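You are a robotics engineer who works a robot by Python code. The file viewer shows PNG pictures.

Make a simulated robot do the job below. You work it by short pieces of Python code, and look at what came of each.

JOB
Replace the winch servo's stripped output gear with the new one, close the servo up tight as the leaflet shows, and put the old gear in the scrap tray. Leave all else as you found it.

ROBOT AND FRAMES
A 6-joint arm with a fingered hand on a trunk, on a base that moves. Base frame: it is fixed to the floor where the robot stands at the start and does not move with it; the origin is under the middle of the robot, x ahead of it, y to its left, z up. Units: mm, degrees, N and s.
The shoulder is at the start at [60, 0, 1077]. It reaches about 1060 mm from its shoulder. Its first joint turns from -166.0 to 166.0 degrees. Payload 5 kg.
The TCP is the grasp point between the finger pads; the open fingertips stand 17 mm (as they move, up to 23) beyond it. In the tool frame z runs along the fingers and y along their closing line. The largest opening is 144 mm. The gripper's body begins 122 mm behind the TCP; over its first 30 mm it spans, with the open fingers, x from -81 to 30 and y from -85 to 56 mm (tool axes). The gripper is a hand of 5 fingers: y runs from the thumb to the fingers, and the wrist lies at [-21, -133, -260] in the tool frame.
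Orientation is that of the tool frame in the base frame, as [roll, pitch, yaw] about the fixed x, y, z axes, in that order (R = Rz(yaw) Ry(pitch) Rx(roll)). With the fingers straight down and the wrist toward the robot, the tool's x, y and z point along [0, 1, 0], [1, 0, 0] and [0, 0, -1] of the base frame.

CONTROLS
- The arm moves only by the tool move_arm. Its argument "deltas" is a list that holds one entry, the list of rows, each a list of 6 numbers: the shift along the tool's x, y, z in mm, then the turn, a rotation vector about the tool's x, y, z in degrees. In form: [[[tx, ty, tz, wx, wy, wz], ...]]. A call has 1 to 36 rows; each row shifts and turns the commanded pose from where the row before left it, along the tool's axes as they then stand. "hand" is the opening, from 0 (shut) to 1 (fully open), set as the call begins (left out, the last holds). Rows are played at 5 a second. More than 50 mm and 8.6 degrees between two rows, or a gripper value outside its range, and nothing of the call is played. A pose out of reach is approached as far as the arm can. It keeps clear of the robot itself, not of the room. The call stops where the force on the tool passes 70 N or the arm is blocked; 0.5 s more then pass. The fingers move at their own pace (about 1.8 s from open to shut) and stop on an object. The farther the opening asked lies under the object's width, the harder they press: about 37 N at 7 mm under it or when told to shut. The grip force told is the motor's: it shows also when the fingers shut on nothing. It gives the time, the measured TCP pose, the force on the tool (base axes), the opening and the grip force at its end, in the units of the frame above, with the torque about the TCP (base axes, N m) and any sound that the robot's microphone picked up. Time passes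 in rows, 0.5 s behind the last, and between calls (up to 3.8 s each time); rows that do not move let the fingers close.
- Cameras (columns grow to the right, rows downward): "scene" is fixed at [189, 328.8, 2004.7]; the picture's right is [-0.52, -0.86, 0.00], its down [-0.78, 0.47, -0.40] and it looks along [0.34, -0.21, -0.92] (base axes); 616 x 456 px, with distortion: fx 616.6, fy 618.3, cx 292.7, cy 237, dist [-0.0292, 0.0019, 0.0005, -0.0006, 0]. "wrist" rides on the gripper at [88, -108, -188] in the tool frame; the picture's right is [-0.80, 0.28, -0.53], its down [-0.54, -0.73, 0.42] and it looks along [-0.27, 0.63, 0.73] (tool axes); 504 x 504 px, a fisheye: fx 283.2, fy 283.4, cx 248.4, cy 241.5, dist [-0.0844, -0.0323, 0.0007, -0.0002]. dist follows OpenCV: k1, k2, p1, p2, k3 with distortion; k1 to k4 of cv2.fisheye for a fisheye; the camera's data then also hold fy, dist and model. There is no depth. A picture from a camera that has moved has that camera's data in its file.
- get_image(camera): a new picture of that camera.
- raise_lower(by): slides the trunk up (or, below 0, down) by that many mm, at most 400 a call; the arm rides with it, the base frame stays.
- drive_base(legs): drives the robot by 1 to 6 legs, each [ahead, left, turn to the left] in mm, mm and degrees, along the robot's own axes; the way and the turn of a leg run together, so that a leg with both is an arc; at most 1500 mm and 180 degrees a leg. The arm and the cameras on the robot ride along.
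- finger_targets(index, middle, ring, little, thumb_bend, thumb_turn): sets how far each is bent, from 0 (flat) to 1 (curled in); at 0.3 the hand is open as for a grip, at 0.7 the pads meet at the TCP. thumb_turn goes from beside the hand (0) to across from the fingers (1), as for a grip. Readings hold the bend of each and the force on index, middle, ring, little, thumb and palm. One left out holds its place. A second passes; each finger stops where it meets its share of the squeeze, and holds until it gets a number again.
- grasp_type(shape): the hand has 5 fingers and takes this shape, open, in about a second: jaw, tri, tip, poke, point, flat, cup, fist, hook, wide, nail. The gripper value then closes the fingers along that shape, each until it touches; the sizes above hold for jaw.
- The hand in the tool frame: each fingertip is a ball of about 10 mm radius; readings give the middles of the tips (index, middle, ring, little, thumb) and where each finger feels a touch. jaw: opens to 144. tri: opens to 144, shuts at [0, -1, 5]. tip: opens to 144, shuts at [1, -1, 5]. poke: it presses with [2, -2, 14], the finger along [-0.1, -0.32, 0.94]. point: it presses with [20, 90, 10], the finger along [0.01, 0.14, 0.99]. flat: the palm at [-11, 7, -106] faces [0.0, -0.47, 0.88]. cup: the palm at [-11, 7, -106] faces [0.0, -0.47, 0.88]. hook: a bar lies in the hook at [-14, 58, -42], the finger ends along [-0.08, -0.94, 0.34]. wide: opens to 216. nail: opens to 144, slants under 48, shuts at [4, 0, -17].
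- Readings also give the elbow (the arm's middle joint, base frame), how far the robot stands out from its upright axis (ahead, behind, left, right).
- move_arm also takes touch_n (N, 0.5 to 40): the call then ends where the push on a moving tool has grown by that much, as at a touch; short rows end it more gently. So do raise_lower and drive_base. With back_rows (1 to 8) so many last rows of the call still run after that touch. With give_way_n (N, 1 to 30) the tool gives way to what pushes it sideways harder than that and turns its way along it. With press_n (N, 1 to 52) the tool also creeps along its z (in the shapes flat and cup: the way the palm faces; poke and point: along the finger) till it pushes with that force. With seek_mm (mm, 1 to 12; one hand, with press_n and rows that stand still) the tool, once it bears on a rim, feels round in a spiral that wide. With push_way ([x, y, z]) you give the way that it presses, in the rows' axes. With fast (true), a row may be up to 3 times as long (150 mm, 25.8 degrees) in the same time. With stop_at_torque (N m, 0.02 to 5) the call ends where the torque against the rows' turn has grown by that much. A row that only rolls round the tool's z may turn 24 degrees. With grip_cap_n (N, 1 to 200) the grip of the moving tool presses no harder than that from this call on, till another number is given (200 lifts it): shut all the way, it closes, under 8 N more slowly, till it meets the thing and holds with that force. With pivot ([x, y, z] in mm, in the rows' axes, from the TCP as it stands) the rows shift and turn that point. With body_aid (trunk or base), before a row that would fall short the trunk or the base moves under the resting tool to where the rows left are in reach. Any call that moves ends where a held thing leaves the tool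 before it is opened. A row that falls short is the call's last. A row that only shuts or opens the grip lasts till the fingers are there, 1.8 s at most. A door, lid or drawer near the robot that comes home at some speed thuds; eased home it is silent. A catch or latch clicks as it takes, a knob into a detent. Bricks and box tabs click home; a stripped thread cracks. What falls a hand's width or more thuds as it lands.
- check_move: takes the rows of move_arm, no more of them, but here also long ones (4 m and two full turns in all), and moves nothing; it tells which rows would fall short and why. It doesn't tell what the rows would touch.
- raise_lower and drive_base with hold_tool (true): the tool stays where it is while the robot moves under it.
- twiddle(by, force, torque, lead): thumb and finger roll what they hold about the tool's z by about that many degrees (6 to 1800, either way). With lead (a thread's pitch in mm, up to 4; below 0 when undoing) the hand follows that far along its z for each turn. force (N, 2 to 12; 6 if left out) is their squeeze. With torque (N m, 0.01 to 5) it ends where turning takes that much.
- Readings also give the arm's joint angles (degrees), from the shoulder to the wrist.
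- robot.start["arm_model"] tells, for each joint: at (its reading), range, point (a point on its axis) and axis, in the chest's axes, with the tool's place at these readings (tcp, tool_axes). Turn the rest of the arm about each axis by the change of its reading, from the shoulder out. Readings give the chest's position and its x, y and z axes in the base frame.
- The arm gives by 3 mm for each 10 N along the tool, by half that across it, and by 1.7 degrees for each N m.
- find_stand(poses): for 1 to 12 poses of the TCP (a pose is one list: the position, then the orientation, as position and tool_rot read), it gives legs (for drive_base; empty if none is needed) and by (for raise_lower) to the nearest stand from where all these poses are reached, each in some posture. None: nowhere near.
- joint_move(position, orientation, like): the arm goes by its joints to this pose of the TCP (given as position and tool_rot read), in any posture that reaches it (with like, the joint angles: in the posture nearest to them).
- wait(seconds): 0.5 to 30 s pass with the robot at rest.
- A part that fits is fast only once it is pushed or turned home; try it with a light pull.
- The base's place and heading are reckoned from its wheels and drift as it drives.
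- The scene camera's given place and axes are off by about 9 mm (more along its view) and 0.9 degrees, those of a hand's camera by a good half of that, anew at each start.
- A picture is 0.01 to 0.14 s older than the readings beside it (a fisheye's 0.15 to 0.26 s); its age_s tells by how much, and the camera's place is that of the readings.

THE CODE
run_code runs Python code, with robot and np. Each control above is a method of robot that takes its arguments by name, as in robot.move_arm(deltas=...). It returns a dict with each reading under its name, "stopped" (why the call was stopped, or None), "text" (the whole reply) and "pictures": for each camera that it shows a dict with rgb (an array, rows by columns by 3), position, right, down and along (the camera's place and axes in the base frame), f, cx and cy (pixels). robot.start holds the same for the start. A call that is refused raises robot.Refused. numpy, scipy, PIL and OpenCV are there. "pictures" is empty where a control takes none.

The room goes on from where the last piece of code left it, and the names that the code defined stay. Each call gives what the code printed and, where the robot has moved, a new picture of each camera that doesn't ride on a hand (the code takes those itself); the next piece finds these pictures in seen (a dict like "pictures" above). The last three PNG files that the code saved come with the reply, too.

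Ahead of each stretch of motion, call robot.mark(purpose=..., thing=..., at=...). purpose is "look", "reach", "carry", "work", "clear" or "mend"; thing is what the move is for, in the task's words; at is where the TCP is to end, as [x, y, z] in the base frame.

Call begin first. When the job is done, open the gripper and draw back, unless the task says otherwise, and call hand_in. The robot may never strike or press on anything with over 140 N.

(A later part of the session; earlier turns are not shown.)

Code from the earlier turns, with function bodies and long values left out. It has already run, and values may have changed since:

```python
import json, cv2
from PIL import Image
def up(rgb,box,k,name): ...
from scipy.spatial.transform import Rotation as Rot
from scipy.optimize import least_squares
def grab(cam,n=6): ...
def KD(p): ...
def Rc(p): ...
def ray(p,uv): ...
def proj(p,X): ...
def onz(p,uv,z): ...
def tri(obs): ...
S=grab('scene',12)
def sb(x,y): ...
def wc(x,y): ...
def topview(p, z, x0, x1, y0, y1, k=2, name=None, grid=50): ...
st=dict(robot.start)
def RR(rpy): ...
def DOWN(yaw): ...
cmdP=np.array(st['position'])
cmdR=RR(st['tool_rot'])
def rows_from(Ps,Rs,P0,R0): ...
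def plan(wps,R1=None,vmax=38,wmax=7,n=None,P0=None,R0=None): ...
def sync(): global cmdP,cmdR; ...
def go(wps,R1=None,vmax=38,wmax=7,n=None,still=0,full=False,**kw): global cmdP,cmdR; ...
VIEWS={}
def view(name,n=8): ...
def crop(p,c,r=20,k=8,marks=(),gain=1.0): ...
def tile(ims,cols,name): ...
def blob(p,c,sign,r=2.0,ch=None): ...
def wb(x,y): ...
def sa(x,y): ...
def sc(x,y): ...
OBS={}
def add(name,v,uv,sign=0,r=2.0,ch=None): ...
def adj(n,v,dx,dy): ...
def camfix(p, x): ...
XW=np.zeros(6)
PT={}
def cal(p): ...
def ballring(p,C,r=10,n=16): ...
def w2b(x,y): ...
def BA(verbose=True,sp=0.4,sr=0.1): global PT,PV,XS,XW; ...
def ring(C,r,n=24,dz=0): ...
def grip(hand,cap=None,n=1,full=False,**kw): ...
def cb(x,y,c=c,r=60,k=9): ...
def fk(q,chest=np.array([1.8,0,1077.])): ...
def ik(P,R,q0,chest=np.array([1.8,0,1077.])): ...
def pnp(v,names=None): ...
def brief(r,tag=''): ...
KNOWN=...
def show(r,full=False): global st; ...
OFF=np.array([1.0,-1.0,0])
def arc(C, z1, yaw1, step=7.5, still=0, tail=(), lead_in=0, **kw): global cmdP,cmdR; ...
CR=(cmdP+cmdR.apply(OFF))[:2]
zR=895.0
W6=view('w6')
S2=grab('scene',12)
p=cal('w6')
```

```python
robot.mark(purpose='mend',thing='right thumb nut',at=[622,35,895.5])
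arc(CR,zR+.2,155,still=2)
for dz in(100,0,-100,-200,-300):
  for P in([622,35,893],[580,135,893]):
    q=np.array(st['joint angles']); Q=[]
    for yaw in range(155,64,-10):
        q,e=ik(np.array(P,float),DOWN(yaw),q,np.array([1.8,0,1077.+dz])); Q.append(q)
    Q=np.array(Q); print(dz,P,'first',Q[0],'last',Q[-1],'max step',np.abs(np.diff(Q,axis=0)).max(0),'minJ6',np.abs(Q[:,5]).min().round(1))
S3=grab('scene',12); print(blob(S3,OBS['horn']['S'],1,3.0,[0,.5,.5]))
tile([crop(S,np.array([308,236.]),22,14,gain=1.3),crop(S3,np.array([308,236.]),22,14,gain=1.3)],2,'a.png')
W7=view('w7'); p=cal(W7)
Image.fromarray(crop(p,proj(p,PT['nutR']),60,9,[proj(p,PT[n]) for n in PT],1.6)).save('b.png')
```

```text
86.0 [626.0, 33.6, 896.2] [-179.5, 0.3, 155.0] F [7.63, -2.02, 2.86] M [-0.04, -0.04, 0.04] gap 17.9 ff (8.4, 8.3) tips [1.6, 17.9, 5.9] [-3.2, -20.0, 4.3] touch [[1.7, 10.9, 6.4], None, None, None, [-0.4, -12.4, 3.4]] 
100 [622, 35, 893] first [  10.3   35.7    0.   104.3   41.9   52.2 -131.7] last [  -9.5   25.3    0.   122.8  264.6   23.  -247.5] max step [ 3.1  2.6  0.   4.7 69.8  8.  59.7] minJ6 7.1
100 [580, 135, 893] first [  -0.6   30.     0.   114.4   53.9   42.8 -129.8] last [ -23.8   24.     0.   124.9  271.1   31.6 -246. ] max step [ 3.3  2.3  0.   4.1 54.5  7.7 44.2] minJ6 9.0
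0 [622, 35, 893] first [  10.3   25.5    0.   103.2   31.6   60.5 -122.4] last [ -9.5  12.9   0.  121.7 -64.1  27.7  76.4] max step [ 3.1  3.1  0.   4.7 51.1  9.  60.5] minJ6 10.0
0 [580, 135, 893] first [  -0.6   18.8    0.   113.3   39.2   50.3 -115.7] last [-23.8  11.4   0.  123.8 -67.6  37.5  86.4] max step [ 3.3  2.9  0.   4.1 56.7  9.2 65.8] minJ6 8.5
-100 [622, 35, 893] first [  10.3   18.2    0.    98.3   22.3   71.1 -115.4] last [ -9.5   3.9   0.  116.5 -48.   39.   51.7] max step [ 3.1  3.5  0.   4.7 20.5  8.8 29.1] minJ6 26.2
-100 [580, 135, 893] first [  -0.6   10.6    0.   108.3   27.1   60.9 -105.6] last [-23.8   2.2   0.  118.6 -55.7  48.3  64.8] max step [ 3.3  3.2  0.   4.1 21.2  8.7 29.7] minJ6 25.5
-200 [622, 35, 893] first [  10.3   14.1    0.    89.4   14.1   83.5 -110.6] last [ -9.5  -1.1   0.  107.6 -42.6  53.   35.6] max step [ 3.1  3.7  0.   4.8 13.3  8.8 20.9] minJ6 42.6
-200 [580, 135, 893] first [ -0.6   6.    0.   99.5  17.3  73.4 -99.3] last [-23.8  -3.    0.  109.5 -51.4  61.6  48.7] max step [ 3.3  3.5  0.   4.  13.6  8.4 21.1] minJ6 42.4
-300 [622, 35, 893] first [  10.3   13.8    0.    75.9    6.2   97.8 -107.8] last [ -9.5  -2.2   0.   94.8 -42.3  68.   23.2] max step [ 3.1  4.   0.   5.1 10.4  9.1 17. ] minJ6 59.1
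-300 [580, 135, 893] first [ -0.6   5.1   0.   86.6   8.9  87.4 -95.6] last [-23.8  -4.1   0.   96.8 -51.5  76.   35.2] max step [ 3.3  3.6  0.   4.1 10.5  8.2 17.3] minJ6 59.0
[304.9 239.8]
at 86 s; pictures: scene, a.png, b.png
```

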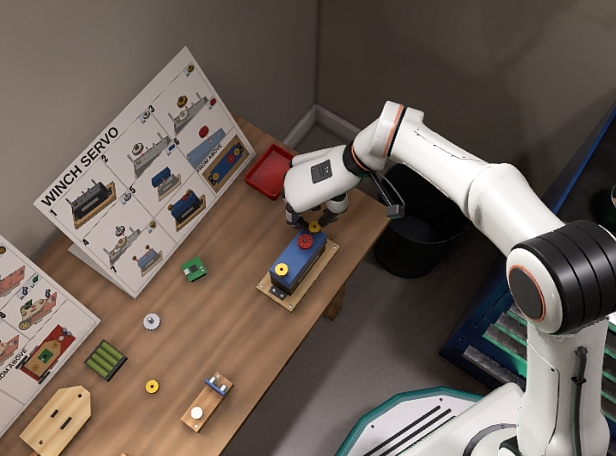

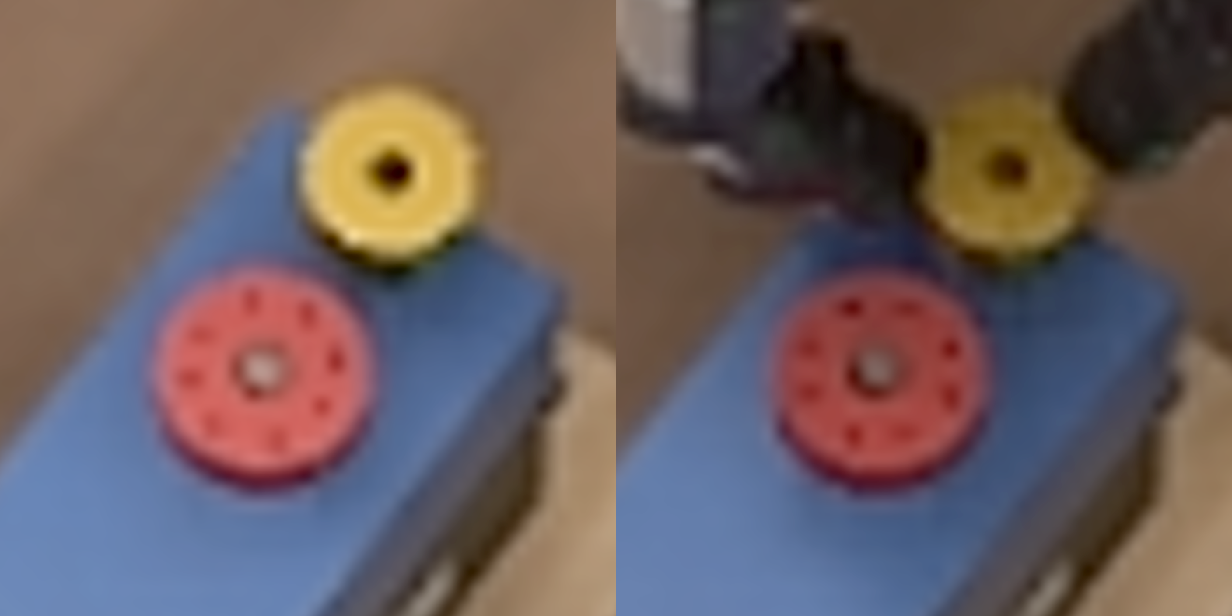

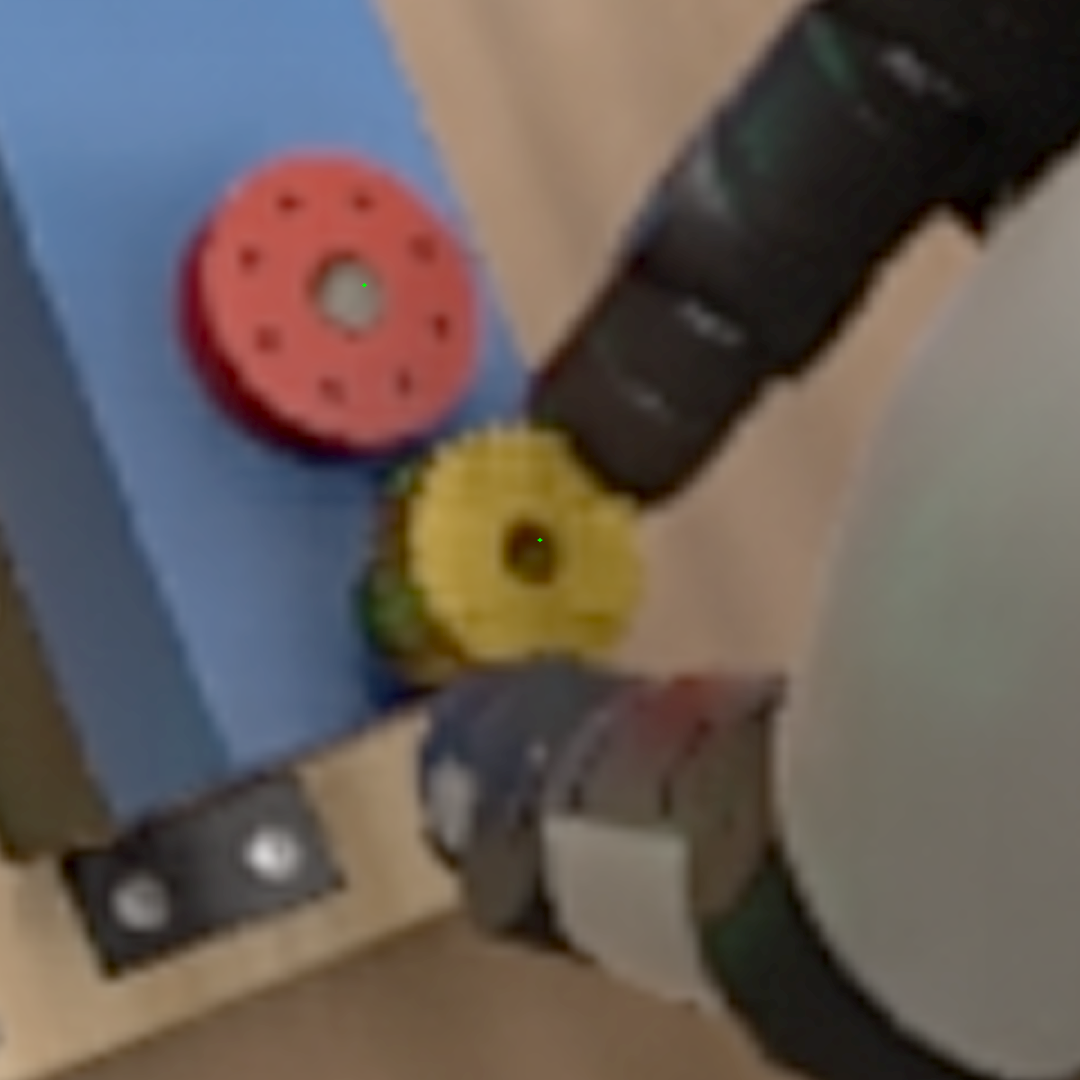

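```python
robot.mark(purpose='work',thing='right thumb nut',at=[622,35,895])
arc(CR,zR,115,hand=0.30,lead_in=2)
show(robot.raise_lower(by=-200,hold_tool=True)); print(st['joint angles'],st['chest position']); sync()
arc(CR,894.5,76,hand=0.235)
print(st['joint angles'])
grip(0,8,2)
W8=view('w8'); p=cal(W8)
Image.fromarray(crop(p,proj(p,PT['nutR']),60,9,[proj(p,PT[n]) for n in PT],1.6)).save('b.png')
```

```text
90.2 [622.6, 32.9, 896.3] [-179.9, 0.1, 114.5] F [0.5, -0.6, 0.2] M [-0.02, -0.01, -0.01] gap 46.2 ff (0.0, 0.0)  
 93.8 [622.6, 33.1, 896.7] [180.0, 0.2, 114.8] F [0.6, -1.2, 0.4] M [-0.02, -0.02, 0.01] gap 46.2 ff (0.0, 0.0)  
[5.3, 1.0, 0.0, 104.7, 12.1, 51.2, -57.4] [1.4, -0.5, 877.6]
 95.6 [623.8, 32.7, 893.3] [-179.9, -0.1, 75.8] F [-0.6, 1.4, -0.6] M [-0.02, -0.01, 0.0] gap 35.6 ff (0.0, 0.0)  
[-5.8, -2.2, 0.0, 108.6, -30.6, 46.3, 18.7]
 97.1 [623.8, 32.9, 892.3] [-179.9, 0.0, 75.9] F [-0.2, 0.02, 0.16] M [-0.02, 0.0, -0.01] gap 19.9 ff (7.3, 7.5) tips [2.1, 16.3, 6.2] [0.7, -23.9, 3.8] touch [[1.2, 9.8, 6.4], None, None, None, [1.6, -14.8, 3.1]]
at 97 s; pictures: scene, b.png
```

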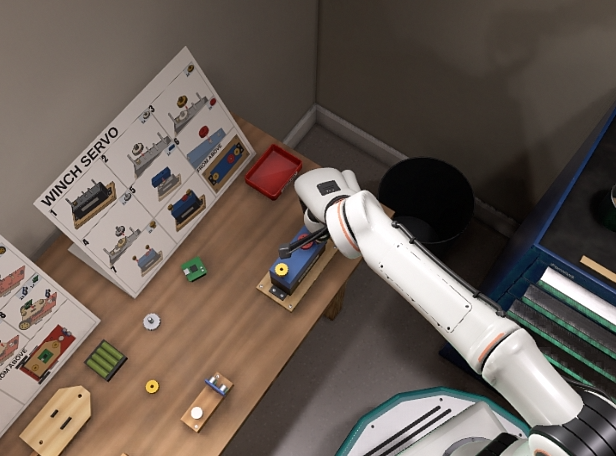

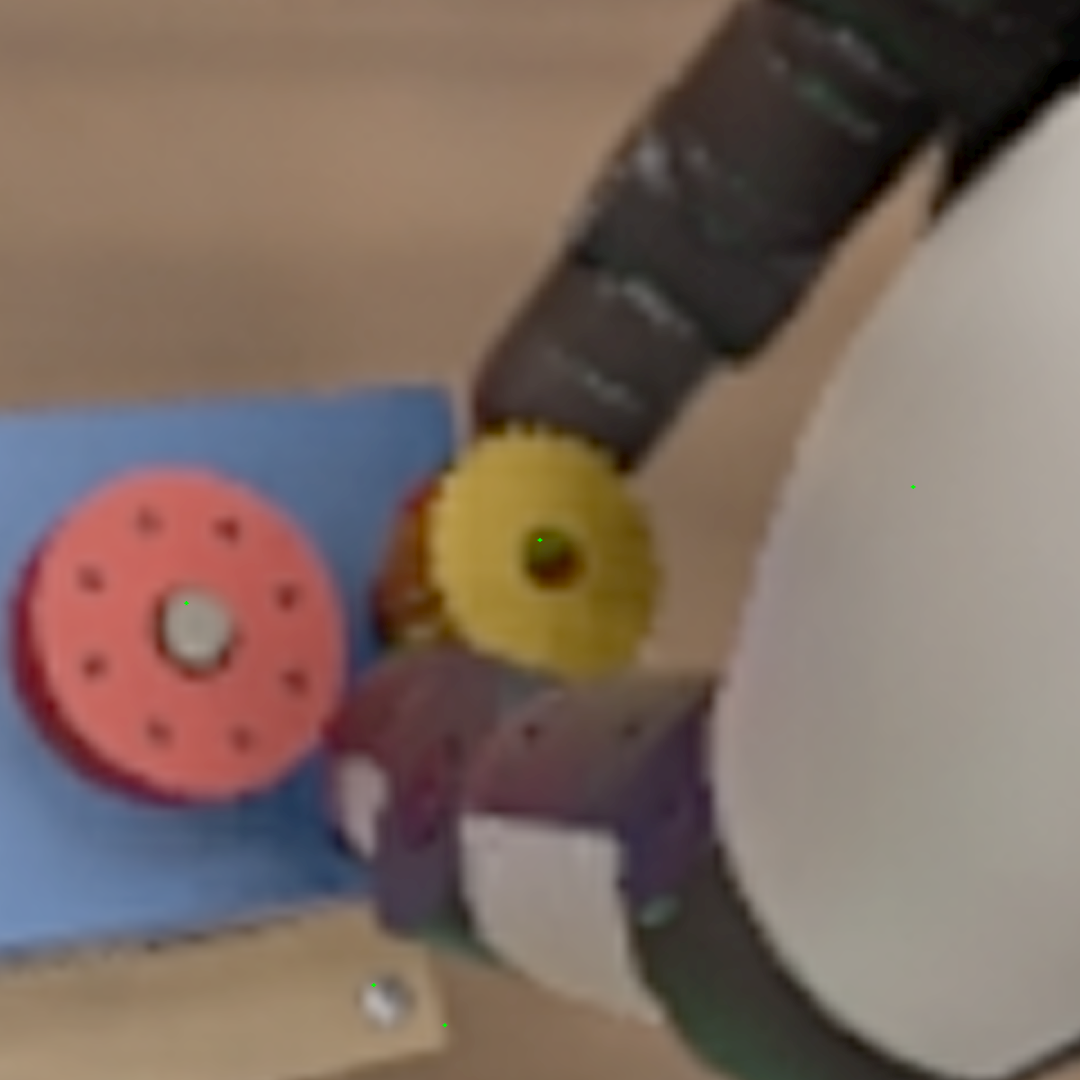

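```python
def holeuv(p,uv,rad=5,sign=-1,ch=None,r=4):
    for _ in range(3): uv=blob(p,uv,sign,r,ch)
    return uv
def nutz(nut='nutR',zg=893,v=None,ref='horn'):
    p=cal(view('tmp',4) if v is None else v)
    uh=holeuv(p,proj(p,PT[ref]),sign=1,ch=[0,.5,.5],r=5) if ref=='horn' else holeuv(p,proj(p,PT[ref]))
    d=onz(p,uh,PT[ref][2])-PT[ref]
    un=holeuv(p,proj(p,np.r_[PT[nut][:2],zg]+d))
    zs=np.arange(880,915,.1); e=[np.linalg.norm((onz(p,un,z)-d-PT[nut])[:2]) for z in zs]
    return round(zs[np.argmin(e)],1),round(min(e),2),np.round(d,1)
print(nutz(v='w3'),nutz(v='w5'),nutz(v='w7'),nutz(v='w8'))
zR=894.5; turned=0
for i in range(3):
    arc(CR,zR+.3,155,tail=(.8,.8),still=3,**({'hand':0,'lead_in':3} if i else {}))
    if st['stopped'] or st['mean force'][2]>-1.0: break
    zR+=.25
    arc(CR,zR,76,hand=0.225,lead_in=2); print('nut z',nutz())
```

```text
(np.float64(891.5), np.float64(0.11), array([ 0., -0.,  0.])) (np.float64(891.4), np.float64(0.46), array([-0.9, -1.3,  0. ])) (np.float64(892.0), np.float64(0.76), array([-1.4, -1.8,  0. ])) (np.float64(891.1), np.float64(0.08), array([-1.9, -1.4,  0. ]))
 101.1 [624.2, 35.3, 893.7] [-179.9, 0.0, 155.3] F [-4.12, 2.33, -1.95] M [0.01, 0.05, -0.01] gap 19.5 ff (7.1, 7.5) tips [0.8, 17.4, 6.0] [2.1, -24.1, 4.5] touch [[1.8, 8.6, 6.8], None, None, None, [0.8, -15.2, 4.8]] 
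 105.9 [623.6, 31.4, 893.3] [-179.8, -0.2, 75.8] F [0.3, -0.1, 0.2] M [0.0, -0.02, -0.02] gap 32.1 ff (0.0, 0.1)  
nut z (np.float64(890.7), np.float64(1.77), array([-0.7, -0.5,  0. ]))
 111.2 [623.9, 34.8, 893.6] [-179.9, -0.3, 155.2] F [-2.4, 1.1, -2.45] M [-0.01, 0.0, -0.02] gap 18.7 ff (6.6, 6.3) tips [1.4, 17.8, 6.3] [0.3, -23.7, 4.2] touch [[2.9, 9.2, 6.1], None, None, None, [1.1, -15.2, 4.1]] 
 115.6 [622.4, 32.1, 893.7] [-179.9, -0.3, 75.9] F [-0.8, 0.2, 0.0] M [-0.04, -0.01, 0.0] gap 31.0 ff (0.1, 0.0)  
nut z (np.float64(891.1), np.float64(1.03), array([-0.2, -0.9,  0. ]))
 120.6 [623.5, 35.2, 893.9] [180.0, -0.1, 154.9] F [-4.72, 1.86, -1.5] M [0.02, 0.0, -0.03] gap 19.7 ff (7.6, 7.9) tips [2.3, 17.7, 6.5] [1.4, -23.5, 3.9] touch [[0.5, 9.0, 5.6], None, None, None, [1.2, -14.5, 3.7]] 
 125.5 [622.6, 33.5, 893.4] [179.9, 0.0, 76.1] F [0.1, -0.7, -0.8] M [0.01, 0.02, -0.03] gap 30.1 ff (0.0, 0.0)  
nut z (np.float64(891.7), np.float64(0.19), array([-0.6, -1.1,  0. ]))
at 126 s; pictures: scene
```

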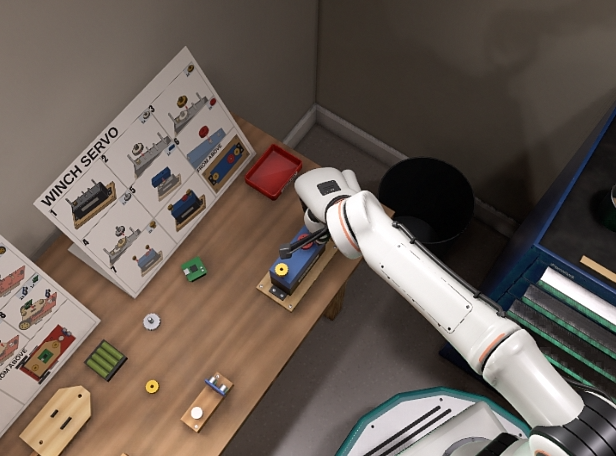

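```python
from scipy.ndimage import map_coordinates, gaussian_filter
def samp(p,uv):
    if 'f32' not in p: p['f32']=p['rgb'].astype(np.float32)
    return cv2.remap(p['f32'],uv[...,0].astype(np.float32),uv[...,1].astype(np.float32),cv2.INTER_CUBIC)
def rimfit(p,C,r,w=2.5,n=72,fitr=False,it=3,use=None):
    # fits the xy of a level circle (height C[2]) to colour edges
    C=np.array(C,float); t=np.linspace(0,2*np.pi,n,endpoint=False)
    if use is not None: t=t[use(np.degrees(t))]
    U=np.c_[np.cos(t),np.sin(t),0*t]
    for k in range(it):
        ww=w if k==0 else max(1.2,w*.55); s=np.arange(-ww,ww+.01,.1)
        X=C+U[:,None,:]*(r+s)[None,:,None]; uv=proj(p,X.reshape(-1,3)).reshape(len(t),len(s),2)
        I=gaussian_filter(samp(p,uv),(0.6,2,0),mode='nearest'); g=np.linalg.norm(np.gradient(I,axis=1),axis=2)
        j=g[:,2:-2].argmax(1)+2; gm=g[np.arange(len(t)),j]; ok=(j>2)&(j<len(s)-3)&(gm>.8)
        E=(C+U*(r+s[j])[:,None])[ok]
        f=lambda x:np.linalg.norm(E[:,:2]-x[:2],axis=1)-(x[2] if fitr else r+0*x[2])
        sol=least_squares(f,np.r_[C[:2],r],loss='cauchy',f_scale=.25); C[:2]=sol.x[:2]
        if fitr: r=sol.x[2]
    return C,r,E,np.mean(np.abs(sol.fun)<.4)*ok.mean()
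def nutz(nut='nutR',zg=892,v=None,ref='horn',rr=14.7,draw=False):
    p=cal(view('tmp',4) if v is None else v)
    uh=holeuv(p,proj(p,PT[ref]),sign=1,ch=[0,.5,.5],r=5) if ref=='horn' else holeuv(p,proj(p,PT[ref]))
    H,rh,Eh,qh=rimfit(p,onz(p,uh,PT[ref][2]),rr,1.5,fitr=True); d=H-PT[ref]
    un=holeuv(p,proj(p,np.r_[PT[nut][:2],zg]+d))
    N,rn,En,qn=rimfit(p,onz(p,un,zg),12.1,2,fitr=False); un=proj(p,N)
    zs=np.arange(880,915,.05); e=[np.linalg.norm((onz(p,un,z)-d-PT[nut])[:2]) for z in zs]
    print('  nut z %.1f miss %.2f'%(zs[np.argmin(e)],min(e)),'d',d,'r %.1f q %.2f %.2f'%(rh,qh,qn))
    if draw: return crop(p,proj(p,(N+H)/2),38,7,proj(p,np.vstack([Eh,En])),1.3)
    return zs[np.argmin(e)]
tile([nutz(v=v,draw=True) for v in('w2','w3','w5','w7','w8','tmp')],3,'a.png')
```

```text
nut z 891.8 miss 0.07 d [-0.4  0.   0. ] r 15.0 q 0.93 0.74
  nut z 892.0 miss 0.61 d [-0.5 -0.1  0. ] r 15.1 q 0.97 0.65
  nut z 892.3 miss 0.46 d [-1.3 -1.4  0. ] r 15.1 q 0.93 0.65
  nut z 892.9 miss 0.29 d [-2.2 -1.5  0. ] r 14.9 q 0.88 0.60
  nut z 892.4 miss 0.70 d [-2.4 -1.   0. ] r 15.1 q 0.97 0.68
  nut z 892.8 miss 0.23 d [-1.2 -0.7  0. ] r 15.1 q 0.96 0.79
at 126 s; pictures: a.png
```

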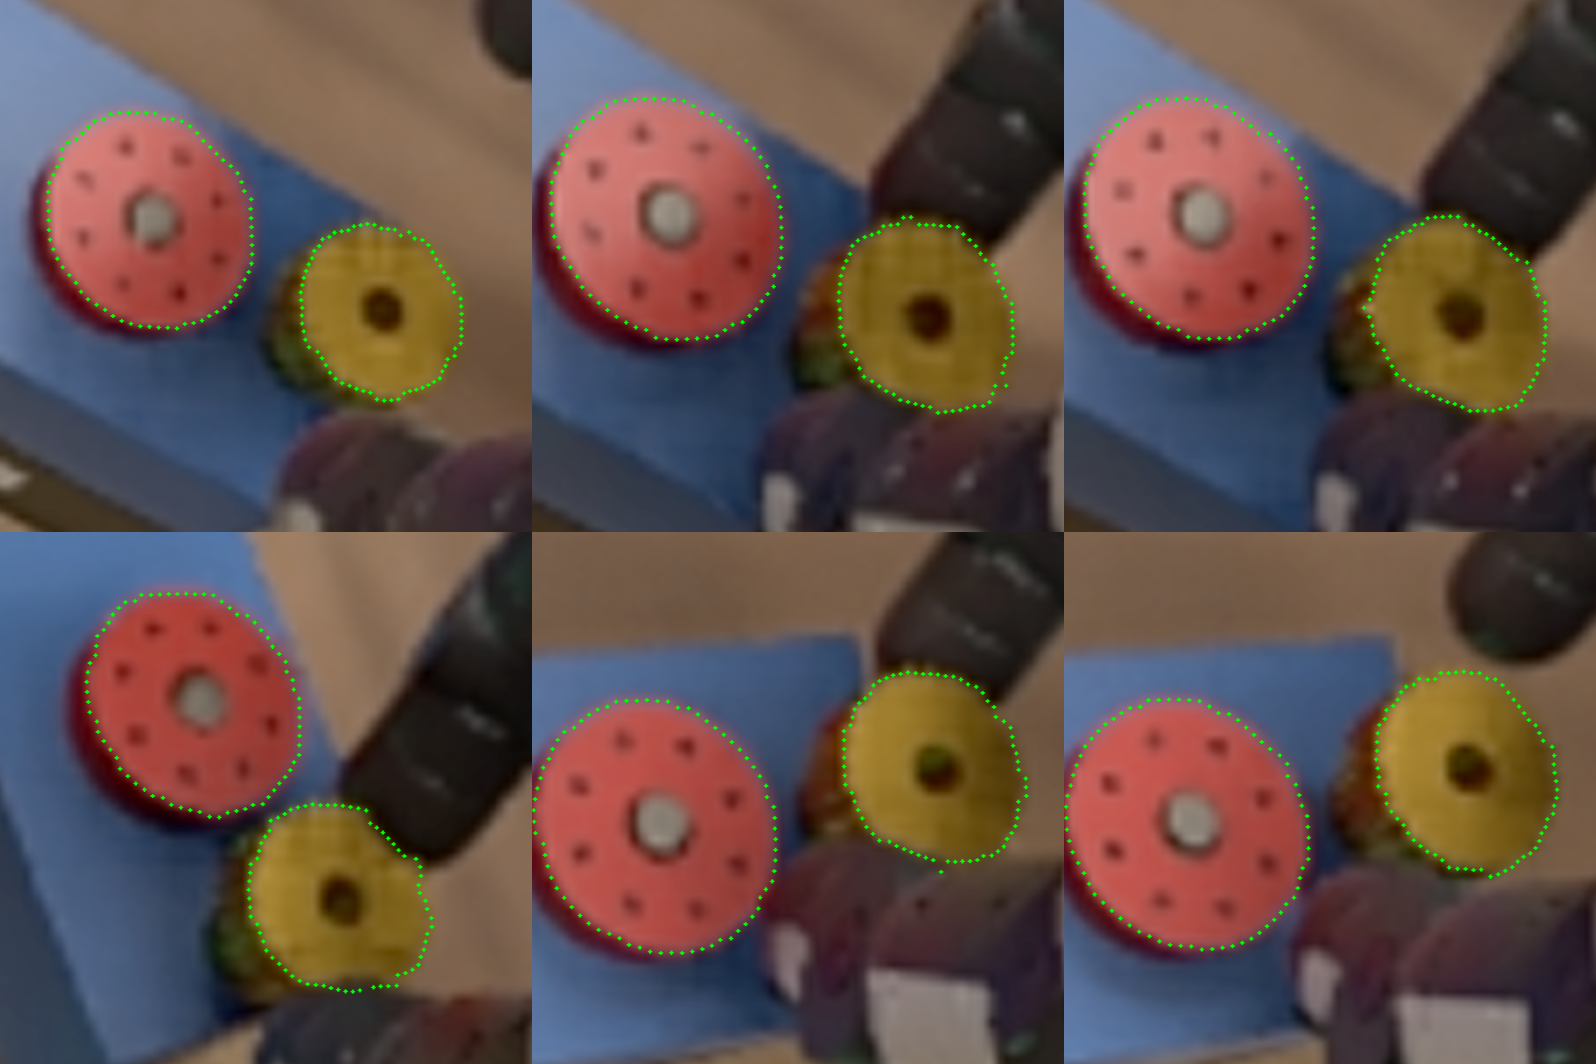

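```python
def quiet(f,*a,**k):
    import io,contextlib
    with contextlib.redirect_stdout(io.StringIO()): return f(*a,**k)
def line(r):
    t=r.get('touch') or [None]*5
    return '%s t%.0f %s F%s Mz %.2f gap %.1f ff %.1f %.1f touch %s %s %s'%(r['stopped'] or '',r['time_s'],r['position'],r.get('mean force',r['wrist_force']),r['moment'][2],r['finger_gap'],r['finger forces'][0],r['finger forces'][4],t[0],t[4],{k:v for k,v in r.items() if k not in KNOWN} or '')
nz=892.8
for i in range(7):
    r=quiet(arc,CR+[-.5,.3],zR+.3,155,tail=(.8,.8),still=3,hand=0,lead_in=3); print(line(r))
    if r['stopped'] or r['mean force'][2]>-0.9 or np.abs(r['mean force']).max()>9: break
    zR+=.25
    quiet(arc,CR,zR,76,hand=0.225,lead_in=2); nz=nutz(zg=nz)
```

```text
t131 [621.7, 36.0, 893.7] F[-2.95, 1.65, -1.65] Mz -0.02 gap 18.4 ff 8.3 8.2 touch [2.0, 10.6, 6.4] [0.0, -14.7, 4.3] 
  nut z 892.6 miss 0.90 d [-0.4 -0.2  0. ] r 15.1 q 0.97 0.76
 t140 [623.8, 35.5, 895.0] F[-4.76, 1.82, -2.35] Mz -0.04 gap 17.9 ff 7.5 7.3 touch [-0.7, 9.1, 5.9] [1.3, -15.6, 5.6] 
  nut z 893.2 miss 1.04 d [ 1.2 -2.2  0. ] r 15.2 q 0.94 0.83
 t151 [624.0, 34.8, 894.8] F[-3.27, 1.0, -2.31] Mz -0.04 gap 18.3 ff 7.8 8.5 touch [1.7, 10.2, 6.4] [1.7, -15.5, 4.4] 
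  nut z 893.8 miss 0.28 d [-1.1 -1.5  0. ] r 15.1 q 0.97 0.79
 t161 [623.4, 34.2, 894.1] F[-3.29, 1.45, -1.29] Mz -0.05 gap 18.1 ff 7.9 8.0 touch [1.7, 10.5, 5.9] [1.7, -14.4, 3.8] 
  nut z 893.7 miss 0.11 d [ 0.1 -0.6  0. ] r 15.1 q 0.99 0.74
 t171 [623.6, 36.6, 894.4] F[-3.43, 1.32, -1.89] Mz -0.03 gap 20.1 ff 7.1 7.7 touch [3.1, 8.7, 6.4] [0.4, -16.0, 3.9] 
  nut z 893.3 miss 1.26 d [ 2.3 -1.3  0. ] r 15.0 q 0.92 0.69
 t181 [624.7, 35.4, 894.8] F[-3.89, 1.34, -1.74] Mz -0.03 gap 20.1 ff 7.1 7.5 touch [1.1, 8.7, 6.7] [2.3, -14.6, 4.0] 
  nut z 894.4 miss 0.14 d [-0.4 -0.7  0. ] r 15.2 q 0.99 0.79
 t192 [623.6, 37.1, 895.1] F[-1.53, 2.72, -0.42] Mz -0.04 gap 16.4 ff 9.1 7.5 touch [2.0, 8.4, 6.5] [0.1, -15.8, 4.9]
at 192 s; pictures: scene
```

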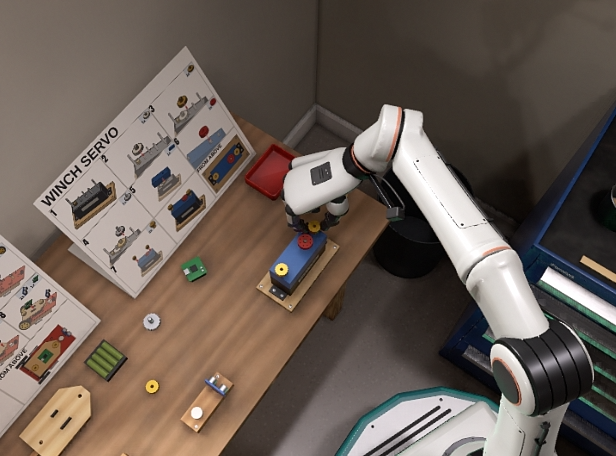

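```python
nutz(zg=894.5)
go([cmdP+[0,0,2]],n=2,still=3)
Image.fromarray(nutz(zg=895,draw=True)).save('a.png')
```

```text
nut z 895.0 miss 0.36 d [-2.5 -0.2  0. ] r 14.9 q 0.86 0.65
 192.7 [623.1, 35.8, 895.4] [-179.9, -0.2, 155.0] F [-3.12, 3.24, -3.51] M [0.1, 0.01, -0.03] gap 16.5 ff (8.4, 7.1) tips [2.1, 15.8, 5.9] [0.8, -24.4, 4.3] touch [[3.0, 8.8, 5.7], None, None, None, [0.2, -16.0, 3.4]] 
  nut z 894.9 miss 0.26 d [-2.3  0.6  0. ] r 14.9 q 0.89 0.64
at 193 s; pictures: scene, a.png
```

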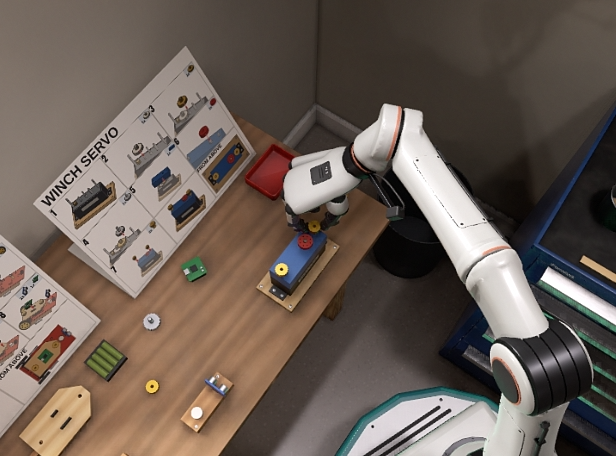

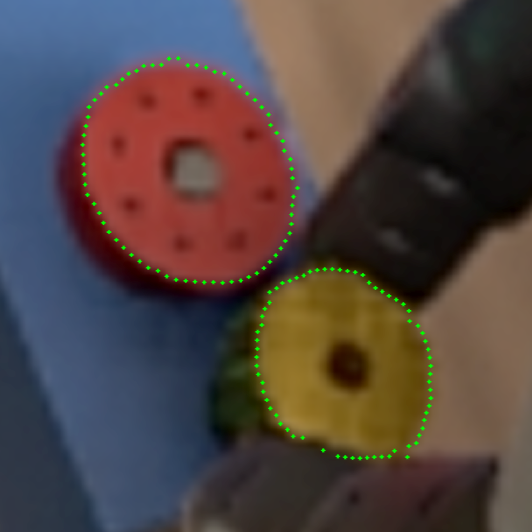

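```python
zR+=1.3; nz=895; NS=10
quiet(arc,CR,zR,76,hand=0.225,lead_in=2); nz=nutz(zg=nz)
for i in range(8):
    r=quiet(arc,CR+[-.7,.5],zR+.3,155,tail=(1.2,1.2),still=3,hand=0,lead_in=3); print(line(r)); NS+=1
    if r['stopped'] or r['mean force'][2]>-1.0 or np.abs(r['mean force']).max()>9: break
    zR+=.25
    quiet(arc,CR,zR,76,hand=0.225,lead_in=2); nz=nutz(zg=nz)
```

```text
nut z 894.0 miss 0.43 d [-1.4 -0.7  0. ] r 14.9 q 0.93 0.83
 t204 [624.5, 36.0, 897.1] F[-3.19, 1.29, -3.42] Mz -0.05 gap 22.3 ff 6.6 6.2 touch [1.1, 9.1, 4.8] [2.3, -17.0, 4.1] 
  nut z 893.7 miss 0.31 d [-1.  -0.4  0. ] r 15.0 q 0.93 0.79
 t214 [623.6, 35.2, 897.4] F[-2.76, 2.34, -3.18] Mz -0.05 gap 18.9 ff 7.4 7.0 touch [1.6, 9.3, 6.1] [0.8, -16.4, 4.6] 
  nut z 894.7 miss 0.24 d [-1.2 -2.4  0. ] r 15.0 q 0.93 0.72
 t225 [623.9, 35.0, 897.5] F[-4.06, 1.11, -2.21] Mz -0.07 gap 18.4 ff 7.0 7.3 touch [0.8, 9.1, 6.3] [2.1, -15.9, 3.9] 
  nut z 894.7 miss 0.14 d [-0.4 -1.4  0. ] r 15.0 q 0.93 0.82
 t236 [623.6, 37.5, 897.9] F[-5.27, 1.39, -1.74] Mz -0.06 gap 15.7 ff 7.9 9.0 touch [1.8, 7.9, 5.7] [-0.2, -15.4, 4.4] 
  nut z 894.5 miss 0.99 d [ 1.2 -0.5  0. ] r 15.0 q 0.94 0.85
 t246 [623.6, 37.2, 897.3] F[-2.68, 1.67, -3.83] Mz -0.02 gap 19.8 ff 8.0 7.2 touch [1.4, 8.1, 6.4] [1.5, -16.2, 4.6] 
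  nut z 894.9 miss 0.68 d [ 0.3 -0.1  0. ] r 15.1 q 0.99 0.88
 t256 [622.6, 35.7, 898.2] F[-1.73, 2.74, -1.42] Mz -0.01 gap 17.6 ff 9.2 7.3 touch [1.5, 8.6, 6.3] [-1.5, -15.8, 3.9] 
  nut z 895.3 miss 0.27 d [ 1.4 -1.7  0. ] r 15.1 q 0.97 0.79
 t266 [624.9, 35.5, 897.7] F[-1.49, 1.77, -1.25] Mz 0.00 gap 19.6 ff 8.4 7.5 touch [1.3, 8.0, 6.2] [1.1, -16.5, 4.6] 
  nut z 895.7 miss 0.44 d [ 0.3 -1.1  0. ] r 15.1 q 0.96 0.76
 t276 [624.5, 36.0, 898.5] F[-1.49, 1.28, -1.36] Mz -0.03 gap 18.9 ff 8.0 7.2 touch [0.3, 9.3, 6.3] [1.6, -15.2, 3.9] 
  nut z 895.3 miss 0.01 d [-1.6 -0.5  0. ] r 15.0 q 0.93 0.78
at 281 s; pictures: scene
```

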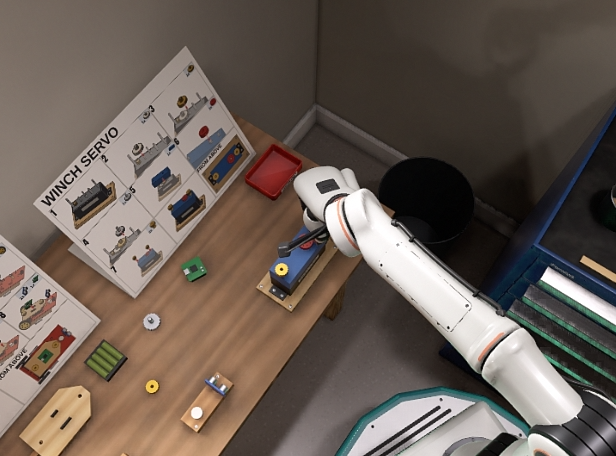

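```python
r=quiet(arc,CR+[-.7,.5],zR+.3,155,tail=(1.2,1.2,1.2,1.2),still=3,hand=0,lead_in=3); print(line(r)); NS+=1
Image.fromarray(nutz(zg=897,draw=True)).save('a.png')
```

```text
t286 [625.5, 35.5, 899.6] F[-0.4, 0.31, -0.45] Mz -0.01 gap 22.0 ff 6.9 7.0 touch [-0.6, 8.6, 5.5] [0.2, -14.8, 3.9] 
  nut z 904.0 miss 3.11 d [-3.4  0.9  0. ] r 15.1 q 0.86 0.57
at 287 s; pictures: scene, a.png
```

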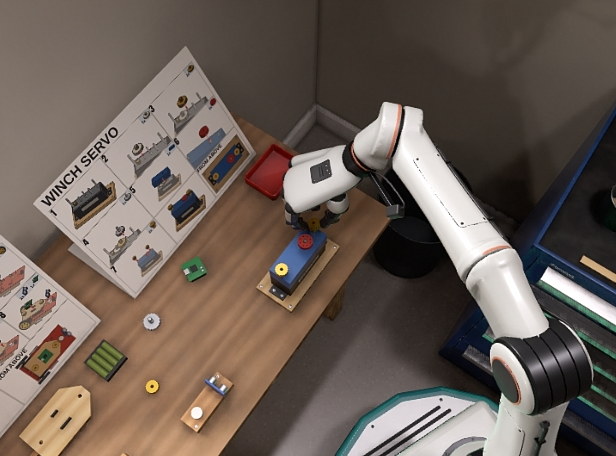

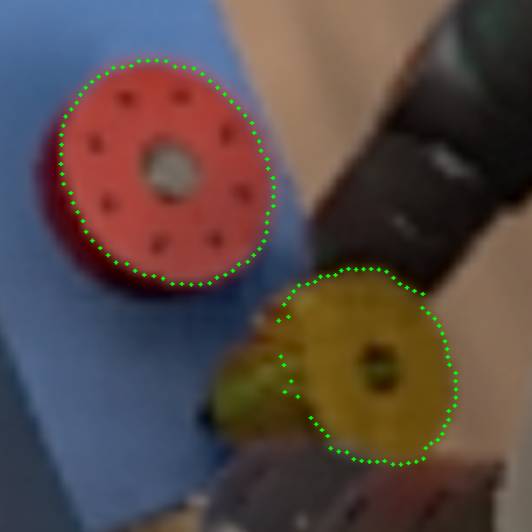

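```python
VIEWS['w9']=VIEWS['tmp']
robot.mark(purpose='carry',thing='right thumb nut',at=[672,62,802])
go([cmdP+[0,0,25]],vmax=10,touch_n=5)
W10=view('w10'); p=cal(W10)
def T2B(p,t): return p['tcp']+RR(p['rot']).apply(t)
q=cal('w9')
tile([crop(q,proj(q,T2B(q,[0,0,10])),40,9,gain=1.6),crop(p,proj(p,T2B(p,[0,0,10])),40,9,gain=1.6)],2,'a.png')
```

```text
288.1 [623.9, 35.6, 926.2] [-179.9, 0.0, 155.2] F [-0.2, 0.2, -0.5] M [0.01, 0.0, 0.0] gap 21.0 ff (5.9, 6.2) tips [1.0, 18.1, 6.4] [0.4, -23.8, 4.5] touch [[-0.6, 9.4, 6.3], None, None, None, [0.0, -15.4, 4.2]]
at 288 s; pictures: scene, a.png
```

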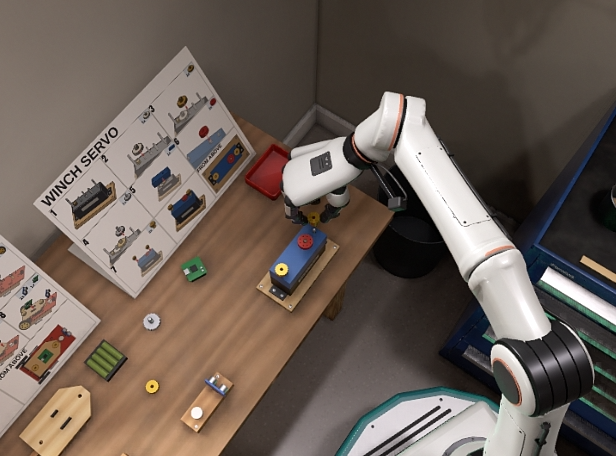

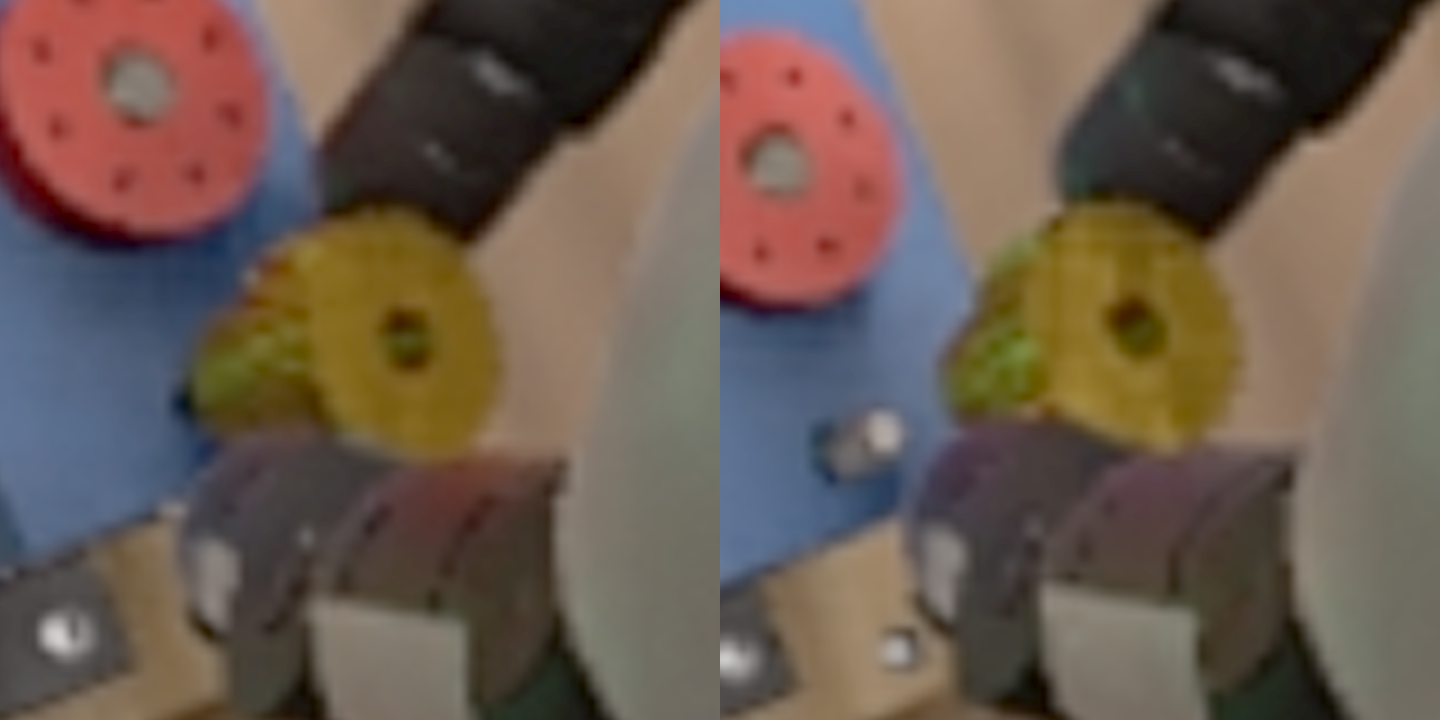

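```python
def circ(C,R,r,z,n=48):
    t=np.linspace(0,2*np.pi,n,endpoint=False); return C+R.apply(np.c_[r*np.cos(t),r*np.sin(t),np.full(n,z)])
def over(p,c,r,k,curves,gain=1.5,col=(0,255,0)):
    im=crop(p,c,r,k,gain=gain).copy()
    for X in curves:
        q=((proj(p,X)-c+r)*k-.5); cv2.polylines(im,[np.round(q*8).astype(np.int32)],True,col,1,cv2.LINE_AA,3)
    return im
def calT(v):
    # camera of a view in the tool frame (fixed mount)
    p=dict(VIEWS[v] if isinstance(v,str) else v); p['position']=CAMT[0]; p['right'],p['down'],p['along']=CAMT[1]; return camfix(p,XW)
ws=[v for v in VIEWS.values() if 'tcp' in v]
CAMT=(np.mean([RR(p['rot']).inv().apply(p['position']-p['tcp']) for p in ws],0),np.mean([RR(p['rot']).inv().apply(Rc(p)) for p in ws],0))
print(CAMT[0],CAMT[1].round(4).tolist())
def axisfit(p,uv,pt,axis=np.array([0,0,1.])):
    # point of the ray nearest to the line pt + s*axis
    d=ray(p,uv); A=np.c_[d,-axis]; s=np.linalg.lstsq(A,pt-p['position'],rcond=None)[0]; return p['position']+s[0]*d
ims=[]
for v,g,tilts in(('w3',[0,-1.7,5.3],(0,)),('w8',[1.4,-2.5,5],(0,)),('w9',[-.2,-3,5],(10,)),('w10',[-.3,-3,5.2],(0,6,12))):
    p=calT(v); g=np.array(g); uv=holeuv(p,proj(p,g-[0,0,4]))
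    for a in tilts:
        R=Rot.from_rotvec([0,a,0],degrees=True); top=axisfit(p,uv,g,R.apply([0,0,1.])); print(v,a,top)
        ims.append(over(p,proj(p,g+[0,0,4]),28,9,[circ(top,R,12,0),circ(top,R,12,10),circ(top,R,6,24)]))
tile(ims,3,'a.png')
```

```text
[  87.9 -107.7 -188.9] [[-0.7971, 0.2829, -0.5334], [-0.5413, -0.7262, 0.4238], [-0.2675, 0.6265, 0.732]]
w3 0 [ 1.3 -0.7 -1.7]
w8 0 [ 1.4 -2.5 -0.9]
w9 10 [ 0.  -1.6 -1.1]
w10 0 [ 1.4 -1.7 -1.1]
w10 6 [ 1.  -1.2 -0.2]
w10 12 [ 0.7 -0.8  0.6]
at 288 s; pictures: a.png
```

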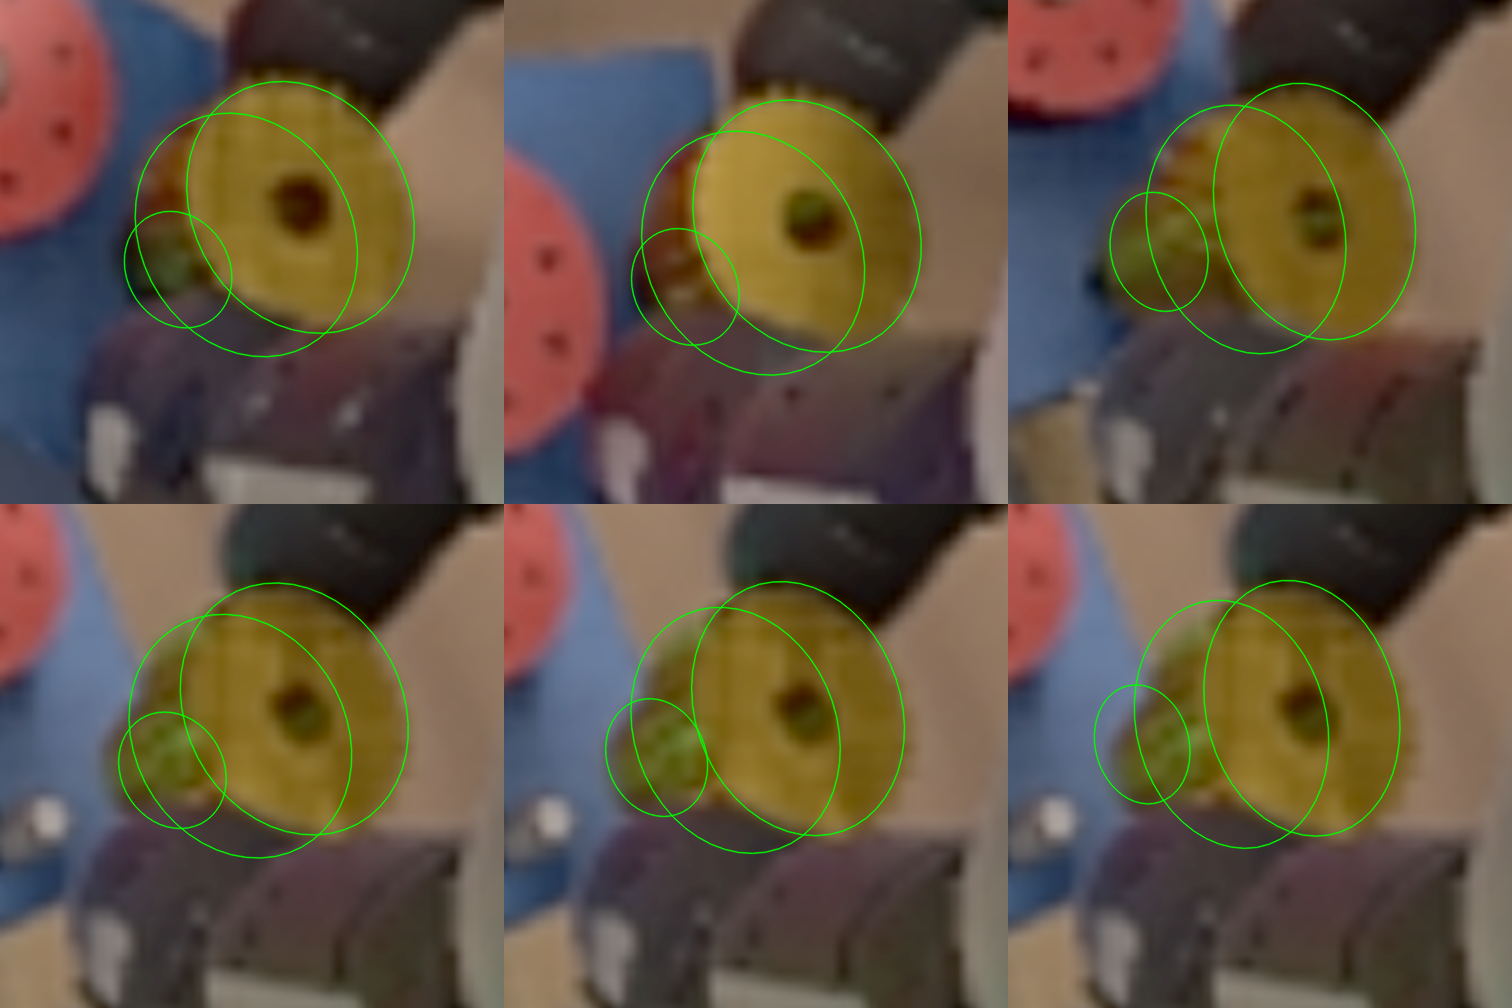

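```python
eu=np.array([np.cos(np.radians(113.1)),np.sin(np.radians(113.1)),0]); ev=np.array([eu[1],-eu[0],0]); ez=np.array([0,0,1.])
def UV(u,v,z): return u*eu+v*ev+z*ez
def toUV(P): return np.array([P@eu,P@ev,P[2]])
for n in PT: print(n,toUV(PT[n]),end='; ')
sync()
SPOT_R=UV(-292,556,0); print(SPOT_R)
robot.mark(purpose='carry',thing='right thumb nut',at=list(SPOT_R+[0,0,805]))
go([UV(-270,567,915),SPOT_R+[0,0,870],SPOT_R+[0,0,820]],DOWN(113),vmax=25)
go([SPOT_R+[0,0,796]],n=16,touch_n=2.0)
W11=view('w11'); p=calT(W11); Image.fromarray(crop(p,proj(p,np.array([0,0,10.])),60,8,gain=1.4)).save('a.png')
```

```text
nutL [-102.5  586.7  891.4]; nutR [-211.6  586.6  891.4]; scrFL [-77.  550.4 789. ]; scrFR [-237.2  550.   788.9]; brass [-346.6  605.2  793. ]; brass2 [208.5 673.3 793. ]; chip [-27.3 763.1 789.5]; lfTR [-326.   977.6 1044.3]; lfBL [ 93.4 823.9 782.2]; lfTL [  94.7  972.7 1044.2]; tabC [-386.7  491.6  779.8]; lf2BR [168.9 849.  782.3]; plFR [-245.9  542.6  789. ]; plFL [-70.3 542.6 789. ]; horn [-181.1  587.3  879.2]; covFL [-94.5 562.6 867.1]; [626.  -50.4   0. ]
 290.6 [625.5, -49.7, 820.9] [-180.0, -0.4, 112.8] F [0.1, 0.3, -1.3] M [0.01, -0.01, 0.0] gap 21.0 ff (5.9, 6.2) tips [1.0, 18.1, 6.4] [0.4, -23.8, 4.5] touch [[-0.7, 9.9, 6.1], None, None, None, [0.7, -14.3, 3.6]] 
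stopped in row 13: the force on the tool changed by as much as was asked; the commanded pose now lies on the row's line, as far along as the tool got 293.7 [625.6, -50.3, 802.0] [-180.0, -0.3, 112.9] F [-1.1, 0.0, 0.3] M [0.0, -0.01, 0.01] gap 20.5 ff (6.3, 6.5) tips [1.0, 18.1, 6.4] [0.3, -24.3, 4.2] touch [[0.2, 9.3, 6.3], None, None, None, [0.8, -15.2, 3.9]] {'stopped in row 13': "the force on the tool changed by as much as was asked; the commanded pose now lies on the row's line, as far along as the tool got"}
at 294 s; pictures: scene, a.png
```

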